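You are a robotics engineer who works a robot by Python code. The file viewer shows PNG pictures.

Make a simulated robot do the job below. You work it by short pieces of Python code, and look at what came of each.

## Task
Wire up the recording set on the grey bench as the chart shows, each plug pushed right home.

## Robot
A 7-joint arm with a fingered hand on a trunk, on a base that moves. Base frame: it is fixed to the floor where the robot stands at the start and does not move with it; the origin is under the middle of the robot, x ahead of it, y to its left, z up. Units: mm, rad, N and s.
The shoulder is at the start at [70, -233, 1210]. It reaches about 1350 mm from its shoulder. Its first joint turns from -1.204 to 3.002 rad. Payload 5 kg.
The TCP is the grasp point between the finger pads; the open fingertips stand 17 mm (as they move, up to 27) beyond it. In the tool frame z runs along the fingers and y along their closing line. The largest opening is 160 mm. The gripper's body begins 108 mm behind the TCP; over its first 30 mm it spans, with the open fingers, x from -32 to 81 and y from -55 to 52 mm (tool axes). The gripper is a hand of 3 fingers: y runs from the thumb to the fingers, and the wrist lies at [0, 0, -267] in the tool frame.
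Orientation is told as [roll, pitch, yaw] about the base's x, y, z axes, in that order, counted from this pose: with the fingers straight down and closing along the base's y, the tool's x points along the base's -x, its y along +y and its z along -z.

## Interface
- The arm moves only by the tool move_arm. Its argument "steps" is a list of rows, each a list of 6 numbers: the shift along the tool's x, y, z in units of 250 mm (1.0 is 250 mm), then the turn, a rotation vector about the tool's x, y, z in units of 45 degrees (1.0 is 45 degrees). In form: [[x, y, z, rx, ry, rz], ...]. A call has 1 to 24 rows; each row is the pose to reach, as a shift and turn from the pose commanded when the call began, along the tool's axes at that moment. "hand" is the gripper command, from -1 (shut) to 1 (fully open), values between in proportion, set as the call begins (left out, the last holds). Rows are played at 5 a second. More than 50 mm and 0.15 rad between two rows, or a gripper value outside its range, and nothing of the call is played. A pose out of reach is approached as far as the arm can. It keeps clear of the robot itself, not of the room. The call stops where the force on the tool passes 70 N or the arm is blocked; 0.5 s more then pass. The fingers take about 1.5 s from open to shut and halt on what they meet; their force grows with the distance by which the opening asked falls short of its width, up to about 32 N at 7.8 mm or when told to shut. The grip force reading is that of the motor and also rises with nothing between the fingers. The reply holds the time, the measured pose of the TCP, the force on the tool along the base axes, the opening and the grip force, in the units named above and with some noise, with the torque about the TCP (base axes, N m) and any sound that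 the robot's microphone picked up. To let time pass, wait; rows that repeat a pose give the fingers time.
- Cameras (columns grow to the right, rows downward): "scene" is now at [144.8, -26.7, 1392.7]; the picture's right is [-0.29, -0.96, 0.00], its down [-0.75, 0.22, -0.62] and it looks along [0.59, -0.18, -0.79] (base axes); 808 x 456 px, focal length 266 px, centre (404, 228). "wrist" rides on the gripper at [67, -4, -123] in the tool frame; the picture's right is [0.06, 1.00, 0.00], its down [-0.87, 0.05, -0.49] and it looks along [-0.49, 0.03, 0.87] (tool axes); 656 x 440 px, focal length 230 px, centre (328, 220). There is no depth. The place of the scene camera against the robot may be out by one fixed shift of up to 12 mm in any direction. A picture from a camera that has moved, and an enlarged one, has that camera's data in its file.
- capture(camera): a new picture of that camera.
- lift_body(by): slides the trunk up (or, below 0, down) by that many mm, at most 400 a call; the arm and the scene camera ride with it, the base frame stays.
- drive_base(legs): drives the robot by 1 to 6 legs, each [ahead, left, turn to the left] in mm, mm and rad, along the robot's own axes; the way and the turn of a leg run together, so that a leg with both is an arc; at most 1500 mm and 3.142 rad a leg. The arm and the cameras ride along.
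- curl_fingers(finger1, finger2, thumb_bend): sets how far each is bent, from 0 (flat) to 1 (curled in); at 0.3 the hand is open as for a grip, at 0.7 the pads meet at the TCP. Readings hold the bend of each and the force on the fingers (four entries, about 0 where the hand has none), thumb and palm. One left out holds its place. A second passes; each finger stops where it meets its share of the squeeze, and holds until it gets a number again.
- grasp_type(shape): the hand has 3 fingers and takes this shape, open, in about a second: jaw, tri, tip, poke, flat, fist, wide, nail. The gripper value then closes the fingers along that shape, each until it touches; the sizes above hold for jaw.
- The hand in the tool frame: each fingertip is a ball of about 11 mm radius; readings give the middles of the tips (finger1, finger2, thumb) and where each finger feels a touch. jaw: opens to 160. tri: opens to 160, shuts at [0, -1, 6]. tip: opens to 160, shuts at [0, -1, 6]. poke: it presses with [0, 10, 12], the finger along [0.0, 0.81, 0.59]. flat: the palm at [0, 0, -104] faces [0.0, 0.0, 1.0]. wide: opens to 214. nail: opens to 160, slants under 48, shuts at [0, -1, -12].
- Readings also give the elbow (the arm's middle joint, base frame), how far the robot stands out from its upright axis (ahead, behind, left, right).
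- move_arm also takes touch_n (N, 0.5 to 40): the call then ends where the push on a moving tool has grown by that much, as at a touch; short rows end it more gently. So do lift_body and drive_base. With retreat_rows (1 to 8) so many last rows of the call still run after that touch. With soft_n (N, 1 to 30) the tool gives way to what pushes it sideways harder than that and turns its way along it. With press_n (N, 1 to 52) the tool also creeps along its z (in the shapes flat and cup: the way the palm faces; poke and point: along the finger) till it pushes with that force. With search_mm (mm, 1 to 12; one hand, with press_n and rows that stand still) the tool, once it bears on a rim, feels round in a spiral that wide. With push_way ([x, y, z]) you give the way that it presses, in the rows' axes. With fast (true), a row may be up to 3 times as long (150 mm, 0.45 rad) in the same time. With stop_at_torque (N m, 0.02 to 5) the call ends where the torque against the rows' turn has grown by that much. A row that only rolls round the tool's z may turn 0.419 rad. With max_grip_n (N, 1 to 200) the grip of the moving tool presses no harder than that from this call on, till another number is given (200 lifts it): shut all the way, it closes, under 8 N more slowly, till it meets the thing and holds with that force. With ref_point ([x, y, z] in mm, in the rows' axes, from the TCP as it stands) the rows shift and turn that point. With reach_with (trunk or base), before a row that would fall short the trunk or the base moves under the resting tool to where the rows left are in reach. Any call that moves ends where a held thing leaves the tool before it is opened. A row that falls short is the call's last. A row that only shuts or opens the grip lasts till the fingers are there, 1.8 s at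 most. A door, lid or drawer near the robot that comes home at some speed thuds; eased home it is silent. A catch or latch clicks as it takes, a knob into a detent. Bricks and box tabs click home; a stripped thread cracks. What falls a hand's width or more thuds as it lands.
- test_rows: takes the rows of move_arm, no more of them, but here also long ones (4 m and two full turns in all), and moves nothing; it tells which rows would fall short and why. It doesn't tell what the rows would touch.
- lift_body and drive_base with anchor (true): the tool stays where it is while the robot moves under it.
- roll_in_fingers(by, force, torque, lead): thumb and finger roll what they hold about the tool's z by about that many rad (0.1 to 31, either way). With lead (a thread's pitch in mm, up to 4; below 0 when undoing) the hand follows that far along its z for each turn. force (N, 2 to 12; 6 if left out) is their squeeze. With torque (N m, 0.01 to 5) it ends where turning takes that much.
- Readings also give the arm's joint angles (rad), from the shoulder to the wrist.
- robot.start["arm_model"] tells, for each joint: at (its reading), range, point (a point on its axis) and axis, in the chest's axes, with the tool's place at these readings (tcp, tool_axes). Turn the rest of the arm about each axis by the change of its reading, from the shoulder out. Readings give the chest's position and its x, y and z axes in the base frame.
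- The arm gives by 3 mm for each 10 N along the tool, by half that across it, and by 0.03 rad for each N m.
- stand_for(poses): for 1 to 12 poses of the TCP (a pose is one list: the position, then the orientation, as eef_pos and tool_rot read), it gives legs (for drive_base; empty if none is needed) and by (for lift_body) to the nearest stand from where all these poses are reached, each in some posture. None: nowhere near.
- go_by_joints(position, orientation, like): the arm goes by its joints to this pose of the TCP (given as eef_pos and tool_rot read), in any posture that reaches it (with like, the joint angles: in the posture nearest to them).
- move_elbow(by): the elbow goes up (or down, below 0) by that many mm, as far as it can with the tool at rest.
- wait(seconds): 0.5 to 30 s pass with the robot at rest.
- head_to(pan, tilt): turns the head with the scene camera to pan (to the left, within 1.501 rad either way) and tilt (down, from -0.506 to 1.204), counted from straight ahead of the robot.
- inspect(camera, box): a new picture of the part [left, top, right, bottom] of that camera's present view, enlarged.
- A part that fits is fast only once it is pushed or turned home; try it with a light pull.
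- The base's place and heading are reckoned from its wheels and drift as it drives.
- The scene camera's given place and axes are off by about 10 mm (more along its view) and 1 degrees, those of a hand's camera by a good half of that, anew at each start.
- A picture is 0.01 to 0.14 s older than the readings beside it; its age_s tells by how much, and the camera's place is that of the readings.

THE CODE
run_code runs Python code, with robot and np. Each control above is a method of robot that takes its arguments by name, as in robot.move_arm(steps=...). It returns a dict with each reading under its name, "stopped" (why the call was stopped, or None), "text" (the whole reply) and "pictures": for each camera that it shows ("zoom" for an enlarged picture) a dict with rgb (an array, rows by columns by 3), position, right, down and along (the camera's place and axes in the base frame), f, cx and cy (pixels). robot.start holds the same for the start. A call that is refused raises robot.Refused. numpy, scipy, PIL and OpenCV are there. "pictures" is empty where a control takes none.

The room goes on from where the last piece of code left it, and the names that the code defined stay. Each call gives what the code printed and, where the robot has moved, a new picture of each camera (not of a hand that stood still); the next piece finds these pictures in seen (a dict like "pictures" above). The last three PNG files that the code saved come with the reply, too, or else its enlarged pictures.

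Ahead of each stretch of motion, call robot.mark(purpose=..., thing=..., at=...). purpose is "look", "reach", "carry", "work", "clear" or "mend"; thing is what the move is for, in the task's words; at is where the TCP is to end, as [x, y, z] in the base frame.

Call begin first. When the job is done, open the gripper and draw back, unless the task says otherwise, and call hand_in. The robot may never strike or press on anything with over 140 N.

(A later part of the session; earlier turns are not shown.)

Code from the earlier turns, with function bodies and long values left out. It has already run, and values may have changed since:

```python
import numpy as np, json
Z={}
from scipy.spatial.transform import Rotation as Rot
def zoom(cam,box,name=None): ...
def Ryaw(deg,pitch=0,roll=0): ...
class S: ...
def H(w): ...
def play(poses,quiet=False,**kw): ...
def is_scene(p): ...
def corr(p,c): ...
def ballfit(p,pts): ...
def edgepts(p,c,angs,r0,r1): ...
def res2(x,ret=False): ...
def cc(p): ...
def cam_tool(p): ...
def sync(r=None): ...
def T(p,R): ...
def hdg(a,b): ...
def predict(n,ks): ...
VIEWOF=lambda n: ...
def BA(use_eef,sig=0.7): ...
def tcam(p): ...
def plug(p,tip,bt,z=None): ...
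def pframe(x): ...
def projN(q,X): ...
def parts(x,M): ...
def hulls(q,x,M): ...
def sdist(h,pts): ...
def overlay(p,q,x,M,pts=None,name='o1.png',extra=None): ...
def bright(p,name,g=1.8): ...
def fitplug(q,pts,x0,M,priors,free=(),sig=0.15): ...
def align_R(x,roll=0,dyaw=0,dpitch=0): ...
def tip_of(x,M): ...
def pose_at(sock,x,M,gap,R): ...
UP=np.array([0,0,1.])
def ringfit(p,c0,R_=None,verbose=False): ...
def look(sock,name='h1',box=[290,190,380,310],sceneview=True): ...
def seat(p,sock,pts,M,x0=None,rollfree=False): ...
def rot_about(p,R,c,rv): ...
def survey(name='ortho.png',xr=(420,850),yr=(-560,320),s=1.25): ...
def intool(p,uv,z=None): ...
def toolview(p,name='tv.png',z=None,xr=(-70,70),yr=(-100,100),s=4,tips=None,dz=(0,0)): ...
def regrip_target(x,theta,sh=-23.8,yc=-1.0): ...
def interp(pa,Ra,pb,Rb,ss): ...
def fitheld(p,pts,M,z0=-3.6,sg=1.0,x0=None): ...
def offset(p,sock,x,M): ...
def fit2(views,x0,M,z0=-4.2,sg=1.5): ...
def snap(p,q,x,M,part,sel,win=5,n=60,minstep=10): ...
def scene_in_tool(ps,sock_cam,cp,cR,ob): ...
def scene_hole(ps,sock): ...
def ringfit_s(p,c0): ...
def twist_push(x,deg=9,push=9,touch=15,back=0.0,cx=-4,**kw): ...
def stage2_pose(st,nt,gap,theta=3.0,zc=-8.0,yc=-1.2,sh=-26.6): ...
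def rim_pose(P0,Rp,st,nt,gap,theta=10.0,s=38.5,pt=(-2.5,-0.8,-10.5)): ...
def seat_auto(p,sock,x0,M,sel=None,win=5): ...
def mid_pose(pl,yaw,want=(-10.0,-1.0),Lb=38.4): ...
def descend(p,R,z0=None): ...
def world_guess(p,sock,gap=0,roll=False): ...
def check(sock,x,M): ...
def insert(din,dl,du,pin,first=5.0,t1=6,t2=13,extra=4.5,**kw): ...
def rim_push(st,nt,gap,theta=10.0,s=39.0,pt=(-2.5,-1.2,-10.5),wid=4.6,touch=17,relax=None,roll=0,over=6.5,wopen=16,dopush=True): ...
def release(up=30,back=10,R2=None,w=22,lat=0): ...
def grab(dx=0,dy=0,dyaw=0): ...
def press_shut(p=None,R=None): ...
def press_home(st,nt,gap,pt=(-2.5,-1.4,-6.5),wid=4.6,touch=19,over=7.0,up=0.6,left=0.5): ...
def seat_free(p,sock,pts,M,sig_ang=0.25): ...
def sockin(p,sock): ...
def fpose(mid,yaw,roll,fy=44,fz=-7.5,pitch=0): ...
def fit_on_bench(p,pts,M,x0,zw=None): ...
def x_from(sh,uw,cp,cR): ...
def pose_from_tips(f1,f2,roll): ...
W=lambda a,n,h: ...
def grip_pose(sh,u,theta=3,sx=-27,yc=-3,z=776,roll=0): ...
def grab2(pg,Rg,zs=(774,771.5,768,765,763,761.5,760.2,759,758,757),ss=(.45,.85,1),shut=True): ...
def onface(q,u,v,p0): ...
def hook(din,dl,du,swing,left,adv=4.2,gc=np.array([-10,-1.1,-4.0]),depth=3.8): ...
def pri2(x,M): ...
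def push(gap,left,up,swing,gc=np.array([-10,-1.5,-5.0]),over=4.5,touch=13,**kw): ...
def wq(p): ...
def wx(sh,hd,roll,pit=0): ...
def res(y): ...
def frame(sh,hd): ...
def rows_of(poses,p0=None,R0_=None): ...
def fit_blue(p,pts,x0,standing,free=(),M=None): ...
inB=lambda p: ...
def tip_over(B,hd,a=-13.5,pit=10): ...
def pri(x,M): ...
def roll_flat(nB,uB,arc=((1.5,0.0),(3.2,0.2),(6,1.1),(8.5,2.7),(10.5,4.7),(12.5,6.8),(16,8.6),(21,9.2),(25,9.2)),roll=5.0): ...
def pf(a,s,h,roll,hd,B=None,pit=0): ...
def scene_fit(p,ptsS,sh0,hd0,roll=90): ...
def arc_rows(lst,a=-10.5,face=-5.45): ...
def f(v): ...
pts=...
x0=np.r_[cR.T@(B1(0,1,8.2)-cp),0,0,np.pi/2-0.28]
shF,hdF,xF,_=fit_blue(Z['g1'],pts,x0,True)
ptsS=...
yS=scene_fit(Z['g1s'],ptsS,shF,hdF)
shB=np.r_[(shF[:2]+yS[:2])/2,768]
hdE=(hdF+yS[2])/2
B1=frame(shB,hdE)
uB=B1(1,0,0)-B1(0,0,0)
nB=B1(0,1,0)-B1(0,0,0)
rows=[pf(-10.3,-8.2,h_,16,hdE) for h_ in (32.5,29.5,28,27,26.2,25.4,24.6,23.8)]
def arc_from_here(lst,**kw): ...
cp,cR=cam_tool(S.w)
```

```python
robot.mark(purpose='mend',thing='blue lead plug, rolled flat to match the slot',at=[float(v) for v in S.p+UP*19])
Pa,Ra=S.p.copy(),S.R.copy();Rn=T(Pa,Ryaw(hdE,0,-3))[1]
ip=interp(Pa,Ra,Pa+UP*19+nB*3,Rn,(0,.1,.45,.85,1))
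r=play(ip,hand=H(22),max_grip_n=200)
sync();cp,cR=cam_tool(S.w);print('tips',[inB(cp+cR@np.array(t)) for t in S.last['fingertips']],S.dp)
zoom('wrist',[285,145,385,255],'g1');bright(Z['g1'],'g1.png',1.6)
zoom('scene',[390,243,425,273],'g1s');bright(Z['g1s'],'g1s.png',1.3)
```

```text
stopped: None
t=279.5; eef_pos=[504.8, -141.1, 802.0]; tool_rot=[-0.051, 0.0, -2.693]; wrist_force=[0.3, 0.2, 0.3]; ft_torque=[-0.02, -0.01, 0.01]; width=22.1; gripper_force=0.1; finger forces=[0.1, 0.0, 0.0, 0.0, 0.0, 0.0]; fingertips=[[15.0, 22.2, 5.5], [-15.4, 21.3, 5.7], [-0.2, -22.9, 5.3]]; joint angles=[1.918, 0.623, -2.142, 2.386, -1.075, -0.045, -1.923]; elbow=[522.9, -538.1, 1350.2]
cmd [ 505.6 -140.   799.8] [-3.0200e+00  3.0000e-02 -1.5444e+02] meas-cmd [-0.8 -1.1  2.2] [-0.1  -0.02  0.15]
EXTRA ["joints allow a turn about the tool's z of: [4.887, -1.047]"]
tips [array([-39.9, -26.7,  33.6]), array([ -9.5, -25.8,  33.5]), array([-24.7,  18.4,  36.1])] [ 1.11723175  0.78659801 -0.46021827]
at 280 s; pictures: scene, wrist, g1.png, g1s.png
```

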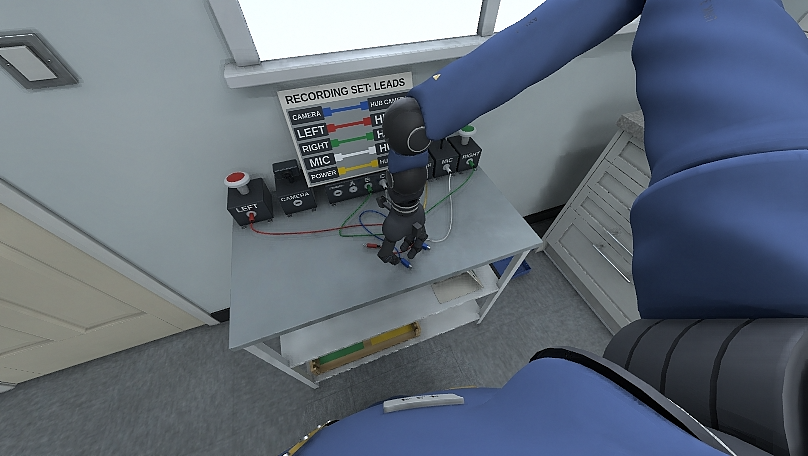

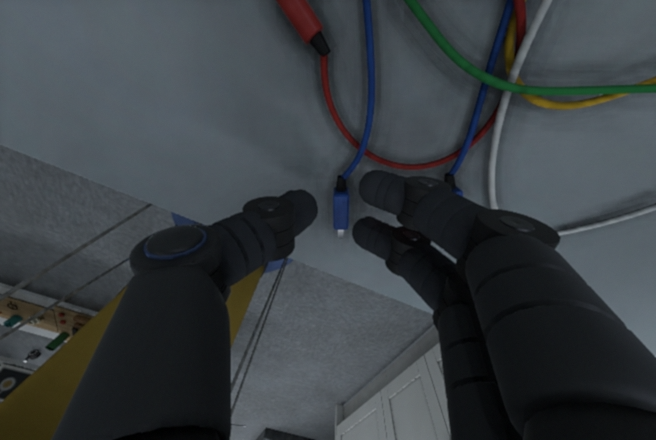

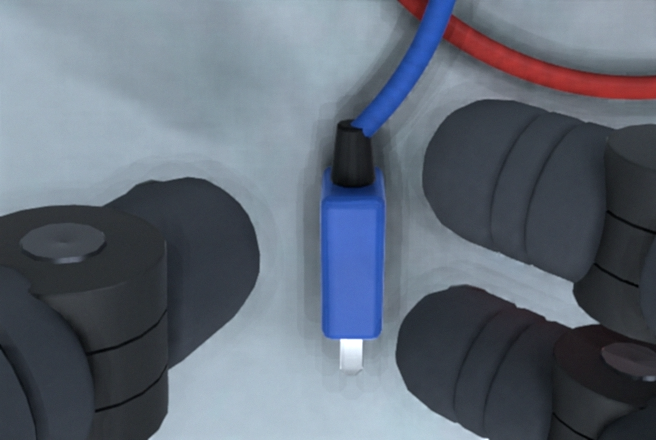

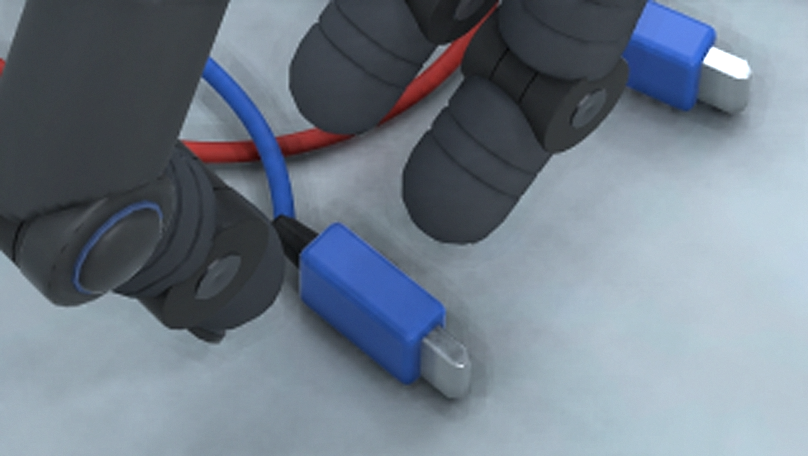

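```python
import time,itertools
def sim2d(P,tools,Tend,dt=2.5e-4,phi0=0.0,rec=0.1):
    """P: arrays mub,muf,mun,k(W*mm/rad),rf. tools(t)-> list of (t,h,rot,r,isnail). t toward tipping side"""
    n=len(P['mub']);m=0.008;W=m*9.81;I=m*(10.9**2+16.4**2)/12*1e-6
    x=np.zeros(n)+P.get('x0',0);ph=np.zeros(n)+phi0;rf=P['rf'];hx=5.45-rf;hy=8.2-rf
    y=hx*np.abs(np.sin(ph))+hy*np.abs(np.cos(ph))+rf
    vx=np.zeros(n);vy=np.zeros(n);w=np.zeros(n);nt=len(tools(0));sp=np.zeros((4+nt,n));out=[];prev=tools(0);Fm=np.zeros((nt,n))
    for i in range(int(Tend/dt)):
        t=i*dt;c,s=np.cos(ph),np.sin(ph);Fx=np.zeros(n);Fy=-W*np.ones(n);Tq=-P['k']*W*ph-0.05*W*w
        def add(j,px,py,nx,ny,pen,uvx,uvy,mu,kn,cd):
            nonlocal Fx,Fy,Tq
            rx,ry=px-x,py-y;dvx=vx+w*ry-uvx;dvy=vy-w*rx-uvy
            on=pen>0;N=np.where(on,np.maximum(kn*pen-cd*(dvx*nx+dvy*ny)*np.minimum(1,pen/0.004),0),0)
            vt=dvx*ny-dvy*nx;sp[j]=np.clip(np.where(on,sp[j]+vt*dt,0),-mu*N/kn,mu*N/kn);Ft=-np.clip(kn*sp[j]+cd*.5*vt,-mu*N,mu*N)
            fx,fy=N*nx+Ft*ny,N*ny-Ft*nx;Fx=Fx+fx;Fy=Fy+fy;Tq=Tq+fx*ry-fy*rx;return N
        for j,(a,b) in enumerate(((1,-1),(-1,-1),(1,1),(-1,1))):
            cx=x+a*hx*c+b*hy*s;cy=y-a*hx*s+b*hy*c
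            add(j,cx,cy-rf,0.,1.,rf-cy,0,0,P['mub'],8.,0.004)
        cur=tools(t)
        for j,((tx,ty,ro,r,nail),pv) in enumerate(zip(cur,prev)):
            dx,dy=tx-x,ty-y;lx=dx*c-dy*s;ly=dx*s+dy*c;qx=np.clip(lx,-hx,hx);qy=np.clip(ly,-hy,hy);ex,ey=lx-qx,ly-qy
            d=np.hypot(ex,ey);ins=d<1e-6
            ux=np.where(ins,np.where(hx-abs(lx)<hy-abs(ly),np.sign(lx),0),ex/np.maximum(d,1e-6));uy=np.where(ins,np.where(hx-abs(lx)<hy-abs(ly),0,np.sign(ly)),ey/np.maximum(d,1e-6))
            d=np.where(ins,-np.minimum(hx-abs(lx),hy-abs(ly)),d)
            nx=-(ux*c+uy*s);ny=-(-ux*s+uy*c);pen=r+rf-d;px=tx+nx*(r-pen);py=ty+ny*(r-pen);wr=(ro-pv[2])/dt
            Fm[j]=add(4+j,px,py,nx,ny,pen,(tx-pv[0])/dt+wr*(py-ty),(ty-pv[1])/dt-wr*(px-tx),P['mun'] if nail else P['muf'],1.0,0.002)
        prev=cur
        vx+=Fx/m*1e3*dt;vy+=Fy/m*1e3*dt;w+=Tq*1e-3/I*dt;x=x+vx*dt;y=y+vy*dt;ph=ph+w*dt
        if i%int(rec/dt)==0: out.append(np.vstack([x,y,np.degrees(ph),Fm]))
    return np.array(out)
grid=np.array(list(itertools.product([.2,.3,.45,.7],[.5,.75,1.1],[0,2,4,7,11],[.3,1.5])))
PP=dict(mub=grid[:,0],muf=grid[:,1],k=grid[:,2],rf=grid[:,3],mun=np.full(len(grid),.25))
def pathf(pts,dtr=0.12):
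    A=np.array(pts,float);tt=np.arange(len(A))*dtr
    return (lambda t:[np.interp(t,tt,A[:,i]) for i in range(A.shape[1])]),tt[-1]
t0=time.time()
p1,T1=pathf([(-17,14.8),(-15.7,14.8),(-13,16.6),(-9.7,18.6),(-6.3,20.3),(-4.6,21.5),(-4.6,21.5),(-4.6,21.5)])
o1=sim2d(PP,lambda t:[(*p1(t),0,10.3,0)],T1)
p2,T2=pathf([(8.8,27,0),(8.8,24.6,0),(9.8,24.4,0),(11.3,24,.02),(13.6,22.8,.04),(16,21,.06),(17.8,19,.08),(19.8,17,.09),(23.2,15.3,.09),(28,14.8,.09),(32,14.8,.09),(32,14.8,.09),(32,14.8,.09)])
o2=sim2d(PP,lambda t:[(*p2(t),10.6,0)],T2)
p4,T4=pathf([(8.2,27,-16),(8.2,24.5,-16),(8.6,23.9,-16),(10.8,23.5,-16),(13.6,22.7,-15.5),(16.2,21.5,-14.5),(18.7,20,-13.3),(20.2,19,-12.2),(20.2,19,-12.2)])
def tl4(t):
    a,b,ro=p4(t);ro=np.radians(ro);return [(a,b,ro,10.3,0),(a-35*np.cos(ro),b+35*np.sin(ro)+1.2,ro,10.6,0)]
o4=sim2d(PP,tl4,T4)
print(time.time()-t0)
for i,g in enumerate(grid):
    if abs(o1[-1,2,i])<8 and abs(o2[-1,2,i])<8: print(g,'E2 max',o2[:,2,i].max().round(),'dx',o2[-1,0,i].round(1),'E4 phi',o4[-1,2,i].round(),'F',o4[-1,3:,i].round(2))
```

```text
5.752261638641357
[0.2 0.5 4.  1.5] E2 max 34.0 dx -24.3 E4 phi -0.0 F [0. 0.]
[0.2 0.5 7.  0.3] E2 max 12.0 dx -32.3 E4 phi 0.0 F [0. 0.]
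[0.2 0.5 7.  1.5] E2 max 12.0 dx -20.8 E4 phi -0.0 F [0. 0.]
[ 0.2  0.5 11.   0.3] E2 max 12.0 dx -31.5 E4 phi 0.0 F [0. 0.]
[ 0.2  0.5 11.   1.5] E2 max 12.0 dx -19.1 E4 phi -0.0 F [0. 0.]
[0.2  0.75 4.   1.5 ] E2 max 34.0 dx -24.1 E4 phi 47.0 F [0.01 0.03]
[0.2  0.75 7.   0.3 ] E2 max 12.0 dx -32.2 E4 phi 0.0 F [0. 0.]
[0.2  0.75 7.   1.5 ] E2 max 12.0 dx -20.9 E4 phi -0.0 F [0. 0.]
[ 0.2   0.75 11.    0.3 ] E2 max 12.0 dx -31.3 E4 phi 0.0 F [0. 0.]
[ 0.2   0.75 11.    1.5 ] E2 max 12.0 dx -19.2 E4 phi -0.0 F [0. 0.]
[0.2 1.1 7.  0.3] E2 max 12.0 dx -32.2 E4 phi 0.0 F [0. 0.]
[0.2 1.1 7.  1.5] E2 max 12.0 dx -20.7 E4 phi -0.0 F [0. 0.]
[ 0.2  1.1 11.   0.3] E2 max 12.0 dx -31.5 E4 phi 0.0 F [0. 0.]
[ 0.2  1.1 11.   1.5] E2 max 12.0 dx -19.2 E4 phi -0.0 F [0. 0.]
[ 0.3  0.5 11.   0.3] E2 max 40.0 dx -20.2 E4 phi 0.0 F [0.   0.01]
[ 0.3   0.75 11.    0.3 ] E2 max 40.0 dx -20.1 E4 phi 0.0 F [0.   0.01]
[ 0.3  1.1 11.   0.3] E2 max 40.0 dx -20.0 E4 phi 0.0 F [0.   0.01]
at 280 s; pictures: none, as the robot has not moved
```

```python
grid=np.array(list(itertools.product([.2,.3,.45],[.5,1.0],[0,2,4,7,11,18],[.3,1.5],[.12,.3,.8],[-1.2,0,1.2])))
PP=dict(mub=grid[:,0],muf=grid[:,1],k=grid[:,2],rf=grid[:,3],mun=grid[:,4],x0=grid[:,5])
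o1=sim2d({**PP,'x0':0},lambda t:[(*p1(t),0,10.3,0)],T1);ok=abs(o1[-1,2])<8;print('fit E1',ok.sum(),'of',len(ok))
def handtools(pf_,D=18.0):
    def tl(t):
        a,b,ro=pf_(t);ro=np.radians(ro);c,s=np.cos(ro),np.sin(ro);o=lambda u,v:(a+u*c+v*s,b-u*s+v*c)
        return [(a,b,ro,10.3,0),(*o(-D,1.2),ro,10.6,0),(*o(-2.4,-11.7),ro,.5,1),(*o(-D+1,1.2-11.8),ro,.5,1)]
    return tl
def nailpath(x0,phis,ros,pre=1.0):
    out=[]
    for ph,ro in zip(phis,ros):
        f=np.radians(ph);r_=np.radians(ro);px=5.45-x0*np.cos(f)+16.4*np.sin(f);py=x0*np.sin(f)+16.4*np.cos(f)
        out.append((px-(-2.4*np.cos(r_)-12.2*np.sin(r_)),py-(2.4*np.sin(r_)-12.2*np.cos(r_))-pre,ro))
    return out
res_={}
for nm,x0_,ros,tail in (('A',2.0,(3,3,5,7,9,10),[(24,22.5,11),(27,20.5,12),(30,19,12)]),('B',2.0,(3,3,3,3,3,3),[(23,23,3),(27,22,3),(31,21.5,3)]),('C',3.0,(0,0,0,0,0,0),[(22,23.5,0),(27,22.8,0),(31,22.3,0)]),('D',2.0,(3,3,3,3,3,3),[(20,22.5,3),(21,21.3,3),(22,21,3)])):
    pts_=nailpath(x0_,(0,8,16,25,35,45),ros);pts_=[(pts_[0][0],pts_[0][1]+2.5,pts_[0][2])]+pts_+tail+tail[-1:]
    pf_,T_=pathf(pts_);o=sim2d(PP,handtools(pf_),T_);res_[nm]=o;e=o[-1,2]
    print(nm,np.round(pts_,1).tolist());print('   flat(>75):',(e[ok]>75).mean().round(2),'>55',(e[ok]>55).mean().round(2),'by mun',[(e[ok&(grid[:,4]==v)]>55).mean().round(2) for v in (.12,.3,.8)],'by k',[(e[ok&(grid[:,2]==v)]>55).mean().round(2) if (ok&(grid[:,2]==v)).any() else None for v in (0,2,4,7,11,18)],'by x0',[(e[ok&(grid[:,5]==v)]>55).mean().round(2) for v in (-1.2,0,1.2)])
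print(sorted(set(map(tuple,grid[ok][:,:4].tolist()))))
```

```text
fit E1 243 of 648
A [[6.5, 30.0, 3.0], [6.5, 27.5, 3.0], [8.8, 27.6, 3.0], [11.5, 27.3, 5.0], [14.4, 26.5, 7.0], [17.5, 25.3, 9.0], [20.1, 23.6, 10.0], [24.0, 22.5, 11.0], [27.0, 20.5, 12.0], [30.0, 19.0, 12.0], [30.0, 19.0, 12.0]]
   flat(>75): 0.31 >55 0.33 by mun [np.float64(0.23), np.float64(0.36), np.float64(0.4)] by k [np.float64(0.78), np.float64(0.59), np.float64(0.26), np.float64(0.0), np.float64(0.26), np.float64(0.31)] by x0 [np.float64(0.21), np.float64(0.3), np.float64(0.48)]
B [[6.5, 30.0, 3.0], [6.5, 27.5, 3.0], [8.8, 27.6, 3.0], [11.1, 27.4, 3.0], [13.6, 26.8, 3.0], [16.3, 25.6, 3.0], [18.7, 24.1, 3.0], [23.0, 23.0, 3.0], [27.0, 22.0, 3.0], [31.0, 21.5, 3.0], [31.0, 21.5, 3.0]]
   flat(>75): 0.49 >55 0.49 by mun [np.float64(0.41), np.float64(0.51), np.float64(0.57)] by k [np.float64(0.7), np.float64(0.63), np.float64(0.56), np.float64(0.17), np.float64(0.48), np.float64(0.51)] by x0 [np.float64(0.28), np.float64(0.51), np.float64(0.69)]
C [[4.8, 30.1, 0.0], [4.8, 27.6, 0.0], [7.2, 27.9, 0.0], [9.5, 27.8, 0.0], [12.1, 27.3, 0.0], [14.8, 26.4, 0.0], [17.3, 24.9, 0.0], [22.0, 23.5, 0.0], [27.0, 22.8, 0.0], [31.0, 22.3, 0.0], [31.0, 22.3, 0.0]]
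   flat(>75): 0.63 >55 0.65 by mun [np.float64(0.49), np.float64(0.68), np.float64(0.78)] by k [np.float64(0.85), np.float64(0.7), np.float64(0.7), np.float64(0.53), np.float64(0.63), np.float64(0.61)] by x0 [np.float64(0.44), np.float64(0.74), np.float64(0.77)]
D [[6.5, 30.0, 3.0], [6.5, 27.5, 3.0], [8.8, 27.6, 3.0], [11.1, 27.4, 3.0], [13.6, 26.8, 3.0], [16.3, 25.6, 3.0], [18.7, 24.1, 3.0], [20.0, 22.5, 3.0], [21.0, 21.3, 3.0], [22.0, 21.0, 3.0], [22.0, 21.0, 3.0]]
   flat(>75): 0.18 >55 0.44 by mun [np.float64(0.37), np.float64(0.46), np.float64(0.51)] by k [np.float64(0.63), np.float64(0.56), np.float64(0.52), np.float64(0.17), np.float64(0.48), np.float64(0.42)] by x0 [np.float64(0.2), np.float64(0.47), np.float64(0.67)]
[(0.2, 0.5, 0.0, 0.3), (0.2, 0.5, 0.0, 1.5), (0.2, 0.5, 2.0, 0.3), (0.2, 0.5, 2.0, 1.5), (0.2, 0.5, 4.0, 0.3), (0.2, 0.5, 4.0, 1.5), (0.2, 0.5, 7.0, 0.3), (0.2, 0.5, 7.0, 1.5), (0.2, 0.5, 11.0, 0.3), (0.2, 0.5, 11.0, 1.5), (0.2, 0.5, 18.0, 0.3), (0.2, 0.5, 18.0, 1.5), (0.2, 1.0, 0.0, 0.3), (0.2, 1.0, 2.0, 0.3), (0.2, 1.0, 4.0, 0.3), (0.2, 1.0, 7.0, 0.3), (0.2, 1.0, 7.0, 1.5), (0.2, 1.0, 11.0, 0.3), (0.2, 1.0, 11.0, 1.5), (0.2, 1.0, 18.0, 0.3), (0.2, 1.0, 18.0, 1.5), (0.3, 0.5, 11.0, 0.3), (0.3, 0.5, 18.0, 0.3), (0.3, 0.5, 18.0, 1.5), (0.3, 1.0, 11.0, 0.3), (0.3, 1.0, 18.0, 0.3), (0.3, 1.0, 18.0, 1.5)]
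at 280 s; pictures: none, as the robot has not moved
```

```python
import shutil,os
print([ (c,shutil.which(c)) for c in ('gcc','cc','clang','tcc')],os.cpu_count())
grid=np.array(list(itertools.product([.25,.35,.5,.7,1.0],[.5,.75,1.1],[4,7,11,18,30,50],[.3,1.5])))
PP=dict(mub=grid[:,0],muf=grid[:,1],k=grid[:,2],rf=grid[:,3],mun=np.full(len(grid),.25))
o1=sim2d(PP,lambda t:[(*p1(t),0,10.3,0)],T1);o2=sim2d(PP,lambda t:[(*p2(t),10.6,0)],T2);o4=sim2d(PP,tl4,T4)
for i,g in enumerate(grid):
    if abs(o1[-1,2,i])<15 and abs(o2[-1,2,i])<8: print(g,'E1',o1[-1,2,i].round(),'E2 max',o2[:,2,i].max().round(),'dx',o2[-1,0,i].round(1),'E4 phi',o4[-1,2,i].round(),'F',o4[-1,3:,i].round(2))
```

```text
[('gcc', None), ('cc', None), ('clang', None), ('tcc', None)] 2
[0.25 0.5  4.   0.3 ] E1 0.0 E2 max 66.0 dx -34.2 E4 phi 0.0 F [0. 0.]
[0.25 0.5  7.   0.3 ] E1 0.0 E2 max 35.0 dx -26.1 E4 phi 0.0 F [0. 0.]
[ 0.25  0.5  11.    0.3 ] E1 0.0 E2 max 12.0 dx -24.9 E4 phi 0.0 F [0. 0.]
[ 0.25  0.5  11.    1.5 ] E1 0.0 E2 max 27.0 dx -16.6 E4 phi 0.0 F [0. 0.]
[ 0.25  0.5  18.    0.3 ] E1 0.0 E2 max 12.0 dx -26.8 E4 phi 0.0 F [0. 0.]
[ 0.25  0.5  18.    1.5 ] E1 0.0 E2 max 21.0 dx -17.0 E4 phi 0.0 F [0. 0.]
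[ 0.25  0.5  30.    0.3 ] E1 0.0 E2 max 12.0 dx -26.6 E4 phi 0.0 F [0. 0.]
[ 0.25  0.5  30.    1.5 ] E1 0.0 E2 max 28.0 dx -17.9 E4 phi 0.0 F [0. 0.]
[ 0.25  0.5  50.    0.3 ] E1 0.0 E2 max 12.0 dx -28.5 E4 phi 0.0 F [0. 0.]
[ 0.25  0.5  50.    1.5 ] E1 0.0 E2 max 29.0 dx -21.9 E4 phi 0.0 F [0. 0.]
[0.25 0.75 4.   0.3 ] E1 0.0 E2 max 66.0 dx -34.3 E4 phi 41.0 F [0.29 0.64]
[0.25 0.75 7.   0.3 ] E1 0.0 E2 max 35.0 dx -26.2 E4 phi 0.0 F [0. 0.]
[ 0.25  0.75 11.    0.3 ] E1 0.0 E2 max 12.0 dx -24.9 E4 phi 0.0 F [0. 0.]
[ 0.25  0.75 11.    1.5 ] E1 0.0 E2 max 27.0 dx -16.7 E4 phi 0.0 F [0. 0.]
[ 0.25  0.75 18.    0.3 ] E1 0.0 E2 max 12.0 dx -26.4 E4 phi 0.0 F [0. 0.]
[ 0.25  0.75 18.    1.5 ] E1 0.0 E2 max 21.0 dx -17.0 E4 phi 0.0 F [0. 0.]
[ 0.25  0.75 30.    0.3 ] E1 0.0 E2 max 12.0 dx -27.5 E4 phi 0.0 F [0. 0.]
[ 0.25  0.75 30.    1.5 ] E1 0.0 E2 max 28.0 dx -17.7 E4 phi 0.0 F [0. 0.]
[ 0.25  0.75 50.    0.3 ] E1 0.0 E2 max 12.0 dx -26.9 E4 phi 0.0 F [0. 0.]
[ 0.25  0.75 50.    1.5 ] E1 0.0 E2 max 29.0 dx -19.3 E4 phi 0.0 F [0. 0.]
[0.25 1.1  7.   0.3 ] E1 -0.0 E2 max 35.0 dx -26.2 E4 phi 0.0 F [0. 0.]
[ 0.25  1.1  11.    0.3 ] E1 0.0 E2 max 12.0 dx -24.9 E4 phi 0.0 F [0. 0.]
[ 0.25  1.1  11.    1.5 ] E1 3.0 E2 max 27.0 dx -16.7 E4 phi 0.0 F [0.   0.01]
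[ 0.25  1.1  18.    0.3 ] E1 0.0 E2 max 12.0 dx -26.3 E4 phi 0.0 F [0. 0.]
[ 0.25  1.1  18.    1.5 ] E1 0.0 E2 max 21.0 dx -17.0 E4 phi 0.0 F [0.   0.01]
[ 0.25  1.1  30.    0.3 ] E1 0.0 E2 max 12.0 dx -26.7 E4 phi 0.0 F [0. 0.]
[ 0.25  1.1  30.    1.5 ] E1 0.0 E2 max 28.0 dx -17.3 E4 phi 0.0 F [0. 0.]
[ 0.25  1.1  50.    0.3 ] E1 0.0 E2 max 14.0 dx -24.7 E4 phi 0.0 F [0. 0.]
[ 0.25  1.1  50.    1.5 ] E1 0.0 E2 max 29.0 dx -17.7 E4 phi 0.0 F [0. 0.]
[ 0.35  0.5  18.    0.3 ] E1 4.0 E2 max 20.0 dx -17.6 E4 phi 0.0 F [0.   0.01]
[ 0.35  0.5  18.    1.5 ] E1 9.0 E2 max 19.0 dx -16.9 E4 phi 0.0 F [0.   0.01]
[ 0.35  0.5  30.    0.3 ] E1 0.0 E2 max 20.0 dx -18.7 E4 phi 0.0 F [0.   0.01]
[ 0.35  0.5  30.    1.5 ] E1 3.0 E2 max 19.0 dx -18.7 E4 phi 0.0 F [0.   0.01]
[ 0.35  0.5  50.    0.3 ] E1 0.0 E2 max 20.0 dx -20.5 E4 phi -0.0 F [0. 0.]
[ 0.35  0.5  50.    1.5 ] E1 1.0 E2 max 19.0 dx -20.9 E4 phi 0.0 F [0. 0.]
[ 0.35  0.75 18.    0.3 ] E1 5.0 E2 max 20.0 dx -17.5 E4 phi 0.0 F [0.   0.02]
[ 0.35  0.75 18.    1.5 ] E1 9.0 E2 max 19.0 dx -16.9 E4 phi 0.0 F [0.   0.02]
[ 0.35  0.75 30.    0.3 ] E1 0.0 E2 max 20.0 dx -19.0 E4 phi 0.0 F [0.   0.02]
[ 0.35  0.75 30.    1.5 ] E1 3.0 E2 max 19.0 dx -17.6 E4 phi 0.0 F [0.   0.02]
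[ 0.35  0.75 50.    0.3 ] E1 0.0 E2 max 20.0 dx -17.1 E4 phi 49.0 F [0.29 0.49]
[ 0.35  0.75 50.    1.5 ] E1 2.0 E2 max 19.0 dx -17.7 E4 phi 53.0 F [0.59 0.  ]
[ 0.35  1.1  18.    0.3 ] E1 6.0 E2 max 20.0 dx -19.1 E4 phi 0.0 F [0.   0.02]
[ 0.35  1.1  18.    1.5 ] E1 9.0 E2 max 19.0 dx -16.8 E4 phi 0.0 F [0.   0.02]
[ 0.35  1.1  30.    0.3 ] E1 1.0 E2 max 20.0 dx -18.1 E4 phi 0.0 F [0.   0.02]
[ 0.35  1.1  30.    1.5 ] E1 3.0 E2 max 19.0 dx -18.1 E4 phi 0.0 F [0.   0.02]
[ 0.35  1.1  50.    0.3 ] E1 1.0 E2 max 20.0 dx -12.6 E4 phi 56.0 F [0.26 0.46]
[ 0.35  1.1  50.    1.5 ] E1 2.0 E2 max 19.0 dx -14.1 E4 phi 53.0 F [0.59 0.  ]
[ 0.5  0.5 30.   0.3] E1 8.0 E2 max 29.0 dx -20.4 E4 phi 51.0 F [0.21 0.58]
[ 0.5  0.5 30.   1.5] E1 10.0 E2 max 28.0 dx -14.8 E4 phi 52.0 F [0.82 0.  ]
[ 0.5  0.5 50.   0.3] E1 4.0 E2 max 47.0 dx -22.7 E4 phi 51.0 F [1.16 0.  ]
[ 0.5  0.5 50.   1.5] E1 5.0 E2 max 55.0 dx -9.3 E4 phi 49.0 F [1.33 0.  ]
[ 0.5   0.75 30.    0.3 ] E1 8.0 E2 max 29.0 dx -19.5 E4 phi 55.0 F [0.4  0.32]
[ 0.5   0.75 30.    1.5 ] E1 9.0 E2 max 28.0 dx -14.2 E4 phi 52.0 F [0.82 0.  ]
[ 0.5   0.75 50.    0.3 ] E1 4.0 E2 max 49.0 dx -15.9 E4 phi 51.0 F [1.16 0.  ]
[ 0.5   0.75 50.    1.5 ] E1 5.0 E2 max 57.0 dx -9.5 E4 phi 49.0 F [1.33 0.  ]
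[ 0.5  1.1 30.   0.3] E1 7.0 E2 max 29.0 dx -18.4 E4 phi 55.0 F [0.39 0.32]
[ 0.5  1.1 30.   1.5] E1 9.0 E2 max 28.0 dx -12.5 E4 phi 52.0 F [0.82 0.  ]
[ 0.5  1.1 50.   0.3] E1 4.0 E2 max 57.0 dx -8.7 E4 phi 51.0 F [1.16 0.  ]
[ 0.5  1.1 50.   1.5] E1 5.0 E2 max 66.0 dx -7.6 E4 phi 49.0 F [1.33 0.  ]
[ 0.7  0.5 50.   0.3] E1 9.0 E2 max 51.0 dx -10.8 E4 phi 45.0 F [2.39 0.  ]
[ 0.7  0.5 50.   1.5] E1 10.0 E2 max 61.0 dx -6.4 E4 phi 45.0 F [1.94 0.  ]
[ 0.7   0.75 50.    0.3 ] E1 8.0 E2 max 63.0 dx -4.9 E4 phi 45.0 F [2.39 0.  ]
[ 0.7   0.75 50.    1.5 ] E1 9.0 E2 max 61.0 dx -3.6 E4 phi 45.0 F [1.94 0.  ]
[ 0.7  1.1 30.   0.3] E1 14.0 E2 max 43.0 dx -17.6 E4 phi 45.0 F [2.4 0. ]
[ 0.7  1.1 50.   0.3] E1 8.0 E2 max 64.0 dx -4.3 E4 phi 45.0 F [2.39 0.  ]
[ 0.7  1.1 50.   1.5] E1 8.0 E2 max 61.0 dx -1.0 E4 phi 45.0 F [1.94 0.  ]
[ 1.    0.75 50.    0.3 ] E1 13.0 E2 max 61.0 dx -3.2 E4 phi 45.0 F [2.39 0.  ]
[ 1.    0.75 50.    1.5 ] E1 14.0 E2 max 62.0 dx 0.5 E4 phi 45.0 F [1.94 0.  ]
[ 1.   1.1 50.   0.3] E1 12.0 E2 max 61.0 dx -0.4 E4 phi 45.0 F [2.39 0.  ]
[ 1.   1.1 50.   1.5] E1 13.0 E2 max 62.0 dx 0.9 E4 phi 45.0 F [1.94 0.  ]
at 280 s; pictures: none, as the robot has not moved
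```

```python
def sim2(P,path,dt=4e-4,rec=0.1):
    """path: array rows x (t,h,ro,shut) x lanes ; finger2 nominal centre"""
    n=len(P['mub']);m=0.016;W=0.008*9.81;I=m*(10.9**2+16.4**2)/12*1e-6
    x=np.zeros(n)+P['x0'];ph=np.zeros(n);rf=P['rf'];hx=5.45-rf;hy=8.2-rf;y=hy+rf;D=P['D']
    vx=np.zeros(n);vy=np.zeros(n);w=np.zeros(n);sp=np.zeros((9,n));out=[];cl=np.zeros((3,n));Fm=np.zeros((5,n));prev=None;dtr=0.12
    for i in range(int((len(path)-1)*dtr/dt)):
        t=i*dt;k=int(t/dtr);f=t/dtr-k;a,b,ro,sh=path[k]*(1-f)+path[k+1]*f;ro=np.radians(ro);cr,sr=np.cos(ro),np.sin(ro)
        o=lambda u,v:(a+u*cr+v*sr,b-u*sr+v*cr)
        lim=(P['G']/2,P['G'],P['G']/2)
        for j in range(3): cl[j]=np.clip(cl[j]+(sh>0.5)*np.clip(1-Fm[j]/lim[j],-1,1)*14*dt,0,(D-17)/2)
        cur=[(*o(-cl[0],0),10.3,0),(*o(-D+cl[1],1.2),10.6,0),(*o(-cl[2],0),10.3,2),(*o(-cl[0]-2.4,-11.7),.5,1),(*o(-D+cl[1]+1,-10.6),.5,1)]
        if prev is None: prev=cur;pro=ro
        c,s=np.cos(ph),np.sin(ph);Fx=-0.002*vx*0.2;Fy=-W*np.ones(n);Tq=-P['k']*W*ph-1.0*W*w
        def add(j,px,py,nx,ny,pen,uvx,uvy,mu,kn,cd):
            nonlocal Fx,Fy,Tq
            rx,ry=px-x,py-y;dvx=vx+w*ry-uvx;dvy=vy-w*rx-uvy
            on=pen>0;N=on*np.maximum(kn*pen-cd*(dvx*nx+dvy*ny)*np.minimum(1,pen/0.004),0)
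            vt=dvx*ny-dvy*nx;L=mu*N;sp[j]=np.minimum(np.maximum(on*(sp[j]+vt*dt),-L/kn),L/kn);Ft=-np.minimum(np.maximum(kn*sp[j]+cd*.5*vt,-L),L)
            fx,fy=N*nx+Ft*ny,N*ny-Ft*nx;Fx=Fx+fx;Fy=Fy+fy;Tq=Tq+fx*ry-fy*rx;return N
        for j,(a_,b_) in enumerate(((1,-1),(-1,-1),(1,1))):
            cx=x+a_*hx*c+b_*hy*s;cy=y-a_*hx*s+b_*hy*c
            add(j,cx,cy-rf,0.,1.,rf-cy,0,0,P['mub'],8.,0.006)
        wr=(ro-pro)/dt
        for j,((tx,ty,r,kind),pv) in enumerate(zip(cur,prev)):
            dx,dy=tx-x,ty-y
            if kind==2: d=np.hypot(dx,dy);nx,ny=-dx/d,-dy/d;pen=r+2.5-d
            else:
                lx=dx*c-dy*s;ly=dx*s+dy*c;ex=lx-np.minimum(np.maximum(lx,-hx),hx);ey=ly-np.minimum(np.maximum(ly,-hy),hy)
                d=np.hypot(ex,ey)
                if kind==1:
                    ins=d<1e-6;sx=hx-abs(lx)<hy-abs(ly);ex=np.where(ins,sx*np.sign(lx),ex);ey=np.where(ins,~sx*np.sign(ly),ey);dn=np.where(ins,1,d);d=np.where(ins,-np.minimum(hx-abs(lx),hy-abs(ly)),d)
                else: dn=np.maximum(d,1e-6)
                ux,uy=ex/dn,ey/dn;nx=-(ux*c+uy*s);ny=-(-ux*s+uy*c);pen=r+rf-d
            px=tx+nx*(r-pen);py=ty+ny*(r-pen)
            Fm[j]=add(4+j,px,py,nx,ny,pen,(tx-pv[0])/dt+wr*(py-ty),(ty-pv[1])/dt-wr*(px-tx),P['mun'] if kind==1 else P['muf'],1.5 if j==1 else 1.0,0.004)
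        prev=cur;pro=ro
        vx=vx+Fx/m*1e3*dt;vy=vy+Fy/m*1e3*dt;w=w+Tq*1e-3/I*dt;x=x+vx*dt;y=y+vy*dt;ph=ph+w*dt
        if i%int(dtr/dt)==int(dtr/dt)-1: out.append(np.vstack([x,y,np.degrees(ph),Fm[:3],cur[0][1],cur[1][1]]))
    return np.array(out)
G0=np.array(list(itertools.product([.45,.6,.85],[.6,.8,1.1],[20,35,55],[.3,1.5],[-.8,.8])))
def lanes(cands):
    n=len(G0);g=np.tile(G0,(len(cands),1));P=dict(mub=g[:,0],muf=g[:,1],k=g[:,2],rf=g[:,3],x0=g[:,4],mun=np.full(len(g),.25),D=np.repeat([c[1] for c in cands],n),G=np.repeat([c[2] for c in cands],n))
    path=np.concatenate([np.repeat(np.array(c[0],float)[:,:,None],n,2) for c in cands],2);return P,path
def arc(phs,ros,a0=18,pre=1.8,lead=0.0,r=10.3):
    out=[]
    for ph,ro in zip(phs,ros):
        de=ro-ros[0];al=a0+de;f=np.radians(ph)
        if al>ph: C=np.array([16.4*np.sin(f)+r*np.sin(np.radians(al)),16.4*np.cos(f)+r*np.cos(np.radians(al))])
        else: xx=r*np.radians(ph-al);C=(16.4+r)*np.array([np.sin(f),np.cos(f)])+xx*np.array([-np.cos(f),np.sin(f)])
        out.append([5.45+C[0]+lead*ph/60,C[1]-pre,ro,0])
    return out
def cand(phS=62,D=39,G=4,lead=0.5,pre=1.8,ro1=-8,down=1.0,side=1.0):
    phs=np.linspace(0,phS,7);ros=np.interp(phs,[0,phS*.5,phS],[-16,-15,ro1]);A=arc(phs,ros,pre=pre,lead=lead)
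    a,b,ro,_=A[-1];B=[[A[0][0],A[0][1]+3,-16,0]]+A+[[a+.4,b,ro,1]]*1+[[a+.8,b,ro,1]]*4
    hb=b+(12.2-b)*down
    for k in (.33,.66,1,1): B.append([a+.8+side*5*k,b+(hb-b)*k,ro+(-2-ro)*k*down,1])
    e=B[-1];B+=[[e[0],e[1]+5,e[2],1],[e[0],e[1]+12,e[2],1],[e[0],e[1]+12,e[2],1]]
    return B,D,G
def run(cands,names):
    P,path=lanes(cands);t0=time.time();o=sim2(P,path);n=len(G0)
    for i,nm in enumerate(names):
        s=slice(i*n,(i+1)*n);held=o[-1,1,s]>12;rel=o[-1,2,s]-path[-1,2,s]
        print(nm,'phi before shut',np.percentile(o[6,2,s],[10,50,90]).round(),'after',np.percentile(o[11,2,s],[10,50,90]).round(),'final rel',np.percentile(rel,[10,50,90]).round(),'ok',(held&(rel>60)).mean().round(2),'by muf',[(held&(rel>60))[G0[:,1]==v].mean().round(2) for v in (.6,.8,1.1)],'by mub',[(held&(rel>60))[G0[:,0]==v].mean().round(2) for v in (.45,.6,.85)])
    print(time.time()-t0);return o
names=[dict(phS=45,D=35),dict(phS=55,D=38),dict(phS=62,D=39),dict(phS=68,D=40,ro1=-5),dict(phS=62,D=37),dict(phS=62,D=42),dict(phS=62,D=39,lead=2),dict(phS=62,D=39,pre=2.8),dict(phS=62,D=39,pre=2.8,lead=2)]
o=run([cand(**k) for k in names],names)
```

```text
{'phS': 45, 'D': 35} phi before shut [ 9. 48. 48.] after [10. 47. 50.] final rel [ 5. 16. 33.] ok 0.0 by muf [np.float64(0.0), np.float64(0.0), np.float64(0.0)] by mub [np.float64(0.0), np.float64(0.0), np.float64(0.0)]
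{'phS': 55, 'D': 38} phi before shut [ 2. 51. 59.] after [ 3. 21. 60.] final rel [ 5. 10. 30.] ok 0.0 by muf [np.float64(0.0), np.float64(0.0), np.float64(0.0)] by mub [np.float64(0.0), np.float64(0.0), np.float64(0.0)]
{'phS': 62, 'D': 39} phi before shut [ 0. 17. 65.] after [ 1.  4. 67.] final rel [ 8. 12. 73.] ok 0.18 by muf [np.float64(0.0), np.float64(0.11), np.float64(0.42)] by mub [np.float64(0.08), np.float64(0.25), np.float64(0.19)]
{'phS': 68, 'D': 40, 'ro1': -5} phi before shut [ 0. 11. 72.] after [ 1.  4. 72.] final rel [ 9. 11. 76.] ok 0.14 by muf [np.float64(0.03), np.float64(0.14), np.float64(0.25)] by mub [np.float64(0.0), np.float64(0.14), np.float64(0.28)]
{'phS': 62, 'D': 37} phi before shut [ 0. 23. 65.] after [ 3. 11. 67.] final rel [ 8. 13. 73.] ok 0.19 by muf [np.float64(0.0), np.float64(0.08), np.float64(0.47)] by mub [np.float64(0.14), np.float64(0.22), np.float64(0.19)]
{'phS': 62, 'D': 42} phi before shut [-0. 11. 65.] after [ 1.  4. 67.] final rel [ 9. 12. 72.] ok 0.17 by muf [np.float64(0.0), np.float64(0.08), np.float64(0.42)] by mub [np.float64(0.08), np.float64(0.25), np.float64(0.17)]
{'phS': 62, 'D': 39, 'lead': 2} phi before shut [ 0.  5. 27.] after [ 1.  3. 21.] final rel [ 8. 11. 20.] ok 0.0 by muf [np.float64(0.0), np.float64(0.0), np.float64(0.0)] by mub [np.float64(0.0), np.float64(0.0), np.float64(0.0)]
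{'phS': 62, 'D': 39, 'pre': 2.8} phi before shut [ 0. 35. 67.] after [ 1.  4. 69.] final rel [11. 13. 76.] ok 0.23 by muf [np.float64(0.06), np.float64(0.31), np.float64(0.33)] by mub [np.float64(0.0), np.float64(0.25), np.float64(0.44)]
{'phS': 62, 'D': 39, 'pre': 2.8, 'lead': 2} phi before shut [ 0.  6. 69.] after [ 1.  3. 18.] final rel [10. 12. 19.] ok 0.09 by muf [np.float64(0.03), np.float64(0.06), np.float64(0.19)] by mub [np.float64(0.0), np.float64(0.08), np.float64(0.19)]
7.274006366729736
at 280 s; pictures: none, as the robot has not moved
```

```python
rng=np.random.default_rng(0)
def sample_params(n):
    return dict(mub=rng.uniform(.35,.85,n),muf=rng.uniform(.65,1.15,n),k=np.exp(rng.uniform(np.log(6),np.log(55),n)),rf=rng.choice([.3,1.5],n),x0=rng.uniform(-1,1,n),mun=rng.uniform(.15,.8,n),dz=rng.uniform(-.6,.6,n))
def build(v):
    D,G=np.clip(v[0],17,48),np.clip(v[1],2.5,8);K=v[2:].reshape(-1,3).copy()   # 6 roll knots, 1 at shut end, 3 finish
    K[:,1]=np.maximum(K[:,1],12.0)
    K[:,2]=np.clip(K[:,2],np.degrees(np.arcsin(np.clip((12.0-1.2-K[:,1])/D,-1,1))),30)
    B=[[K[0,0],K[0,1]+3.5,K[0,2],0]]+[[*k,0] for k in K[:6]]
    for f in (.2,.4,.6,.8,1): B.append([*(K[5]+(K[6]-K[5])*f),1])
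    B+=[[*k,1] for k in K[7:]];e=B[-1];B+=[e,[e[0],e[1]+5,e[2],1],[e[0],e[1]+12,e[2],1],[e[0],e[1]+12,e[2],1]]
    return np.array(B),D,G
def evalv(V,Pm):
    n=len(Pm['mub']);C=[build(v) for v in V];P={k:np.tile(a,len(V)) for k,a in Pm.items()}
    P['D']=np.repeat([c[1] for c in C],n);P['G']=np.repeat([c[2] for c in C],n)
    path=np.concatenate([np.repeat(c[0][:,:,None],n,2) for c in C],2);path[:,1]+=P['dz']
    o=sim2(P,path,dt=5e-4);rel=o[-1,2]-path[-1,2];held=o[-1,1]>11.5
    ok=held&(rel>62)&(rel<115)
    sc=ok*1.0+0.25*np.clip(o[5,2],0,80)/80+0.25*np.clip(o[10,2],0,85)/85+0.25*np.clip(o[14,2],0,88)/88-0.02*np.clip(o[:,3:6].max((0,1))-8,0,20)
    return np.nan_to_num(sc).reshape(len(V),n).mean(1),ok.reshape(len(V),n),o
v0=np.r_[40,4,np.array([(1.5,27.6,-10),(6,27.8,-10),(10.5,27,-10),(15,26,-12),(20,23.5,-14),(26,19,-12),(26.5,18,-10),(28,15.5,-6),(29,13.3,-3.5),(29.5,12,-2)]).ravel()]
mu=v0.copy();sg=np.r_[3,1,np.tile([1.5,1.0,4],10)]
def cem(mu,sg,gens,npop=70,npar=24):
    for g in range(gens):
        Pm=sample_params(npar);E=rng.normal(size=(npop,len(mu)));c=rng.normal(size=(npop,3));E[:,2:]=0.65*E[:,2:]+0.75*np.tile(c,(1,(len(mu)-2)//3))
        V=mu+E*sg;V[0]=mu;sc,ok,o=evalv(V,Pm);i=np.argsort(-sc)[:10]
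        mu=0.25*mu+0.75*V[i].mean(0);sg=0.75*sg+0.25*np.maximum(V[i].std(0)*1.15,0.15)
        print(g,sc[0].round(2),ok[0].mean().round(2),'best',sc[i[0]].round(2),ok[i[0]].mean().round(2))
    return mu,sg
t0=time.time();mu,sg=cem(mu,sg,6);print(time.time()-t0);print(build(mu)[0].round(1),mu[:2])
```

```text
0 0.52 0.08 best 1.68 0.96
1 0.83 0.33 best 1.5 0.75
2 1.42 0.75 best 1.55 0.83
3 1.46 0.79 best 1.75 1.0
4 1.66 0.92 best 1.75 1.0
5 1.59 0.88 best 1.71 0.96
43.78224515914917
[[  0.   28.9 -16.    0. ]
 [  0.   25.4 -16.    0. ]
 [  3.6  25.6 -12.7   0. ]
 [  8.8  25.5 -14.9   0. ]
 [ 12.4  24.7 -16.5   0. ]
 [ 19.   21.9 -18.5   0. ]
 [ 23.1  17.2 -10.5   0. ]
 [ 23.3  16.9 -10.2   1. ]
 [ 23.4  16.7  -9.8   1. ]
 [ 23.5  16.5  -9.4   1. ]
 [ 23.7  16.3  -9.1   1. ]
 [ 23.8  16.1  -8.7   1. ]
 [ 25.8  12.4  -2.7   1. ]
 [ 26.2  12.   -2.    1. ]
 [ 29.4  12.   -2.    1. ]
 [ 29.4  12.   -2.    1. ]
 [ 29.4  17.   -2.    1. ]
 [ 29.4  24.   -2.    1. ]
 [ 29.4  24.   -2.    1. ]] [34.7957191   2.21887084]
at 280 s; pictures: none, as the robot has not moved
```

```python
def sample_params(n):
    return dict(mub=rng.uniform(.3,.9,n),muf=rng.uniform(.55,1.15,n),k=np.exp(rng.uniform(np.log(3),np.log(60),n)),rf=rng.choice([.3,1.5],n),x0=rng.uniform(-1.1,1.1,n),mun=rng.uniform(.15,.8,n),dz=rng.uniform(-.8,.8,n))
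sg=np.maximum(sg,np.r_[1.5,.5,np.tile([.8,.6,2],10)])
t0=time.time();mu,sg=cem(mu,sg,10,npop=60,npar=36);print(time.time()-t0);Bp=build(mu)[0];print(mu[:2])
Pm=sample_params(400);sc,ok,o=evalv([mu],Pm);ok=ok[0];print('ok',ok.mean())
for k_ in ('mub','muf','k','mun','x0','dz','rf'):
    q_=np.percentile(Pm[k_],[0,25,50,75,100]);print(k_,q_.round(2),[ok[(Pm[k_]>=q_[i])&(Pm[k_]<=q_[i+1])].mean().round(2) for i in range(4)])
for i in range(len(o)): print(Bp[i+1].round(1),'phi',np.percentile(o[i,2],[10,50,90]).round(),'x',np.median(o[i,0]).round(1),'F',np.median(o[i,3:6],axis=1).round(1))
```

```text
0 1.46 0.72 best 1.57 0.83
1 1.59 0.86 best 1.59 0.86
2 1.46 0.72 best 1.55 0.81
3 1.66 0.92 best 1.66 0.92
4 1.57 0.83 best 1.6 0.86
5 1.55 0.81 best 1.61 0.86
6 1.52 0.78 best 1.58 0.83
7 1.52 0.78 best 1.54 0.81
8 1.64 0.89 best 1.64 0.89
9 1.66 0.92 best 1.75 1.0
89.75204610824585
[34.32555642  1.98852986]
ok 0.8975
mub [0.3  0.45 0.59 0.74 0.9 ] [np.float64(0.9), np.float64(0.89), np.float64(0.87), np.float64(0.93)]
muf [0.55 0.71 0.87 1.02 1.15] [np.float64(0.6), np.float64(0.99), np.float64(1.0), np.float64(1.0)]
k [ 3.02  6.42 12.81 26.71 59.3 ] [np.float64(0.78), np.float64(0.91), np.float64(0.95), np.float64(0.95)]
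mun [0.16 0.3  0.45 0.61 0.8 ] [np.float64(0.9), np.float64(0.88), np.float64(0.89), np.float64(0.92)]
x0 [-1.1  -0.47  0.12  0.58  1.09] [np.float64(0.91), np.float64(0.86), np.float64(0.91), np.float64(0.91)]
dz [-0.79 -0.39 -0.02  0.43  0.8 ] [np.float64(0.93), np.float64(0.96), np.float64(0.89), np.float64(0.81)]
rf [0.3 0.3 0.3 1.5 1.5] [np.float64(0.94), np.float64(0.94), np.float64(0.9), np.float64(0.85)]
[ -0.3  23.9 -21.9   0. ] phi [-2.  0.  1.] x -0.3 F [2.6 0.  0. ]
[  3.4  23.3 -21.3   0. ] phi [ 4.  7. 11.] x 0.6 F [3.2 0.  0. ]
[  9.4  23.3 -20.    0. ] phi [24. 27. 31.] x 3.8 F [3.2 0.  0. ]
[ 12.5  23.7 -21.1   0. ] phi [34. 37. 40.] x 5.5 F [2.6 0.  0. ]
[ 19.1  20.6 -16.7   0. ] phi [55. 60. 76.] x 8.5 F [2.8 0.  0. ]
[23.4 14.4 -6.   0. ] phi [79. 90. 91.] x 6.8 F [1.  1.2 0. ]
[23.5 14.  -5.4  1. ] phi [84. 90. 91.] x 6.9 F [1.2 1.7 0. ]
[23.7 13.6 -4.8  1. ] phi [87. 91. 91.] x 7.1 F [1.3 2.2 0. ]
[23.9 13.3 -4.1  1. ] phi [88. 91. 91.] x 7.2 F [1.4 2.4 0. ]
[24.  12.9 -3.5  1. ] phi [89. 91. 91.] x 7.3 F [1.4 2.6 0. ]
[24.2 12.5 -2.9  1. ] phi [89. 91. 91.] x 7.2 F [1.2 2.7 0.7]
[25.8 12.  -2.   1. ] phi [90. 91. 92.] x 7.9 F [0.9 3.6 0.8]
[25.8 12.  -2.   1. ] phi [90. 91. 91.] x 7.8 F [1.1 3.2 1.1]
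[30.1 12.  -2.   1. ] phi [90. 91. 94.] x 11.6 F [1.1 3.9 0.9]
[30.1 12.  -2.   1. ] phi [90. 91. 93.] x 11.6 F [1.2 3.9 1. ]
[30.1 17.  -2.   1. ] phi [87. 90. 93.] x 12.4 F [1.4 2.3 0.8]
[30.1 24.  -2.   1. ] phi [87. 90. 93.] x 12.5 F [1.3 2.4 0.8]
[30.1 24.  -2.   1. ] phi [86. 90. 92.] x 12.5 F [1.3 2.4 0.9]
at 280 s; pictures: none, as the robot has not moved
```

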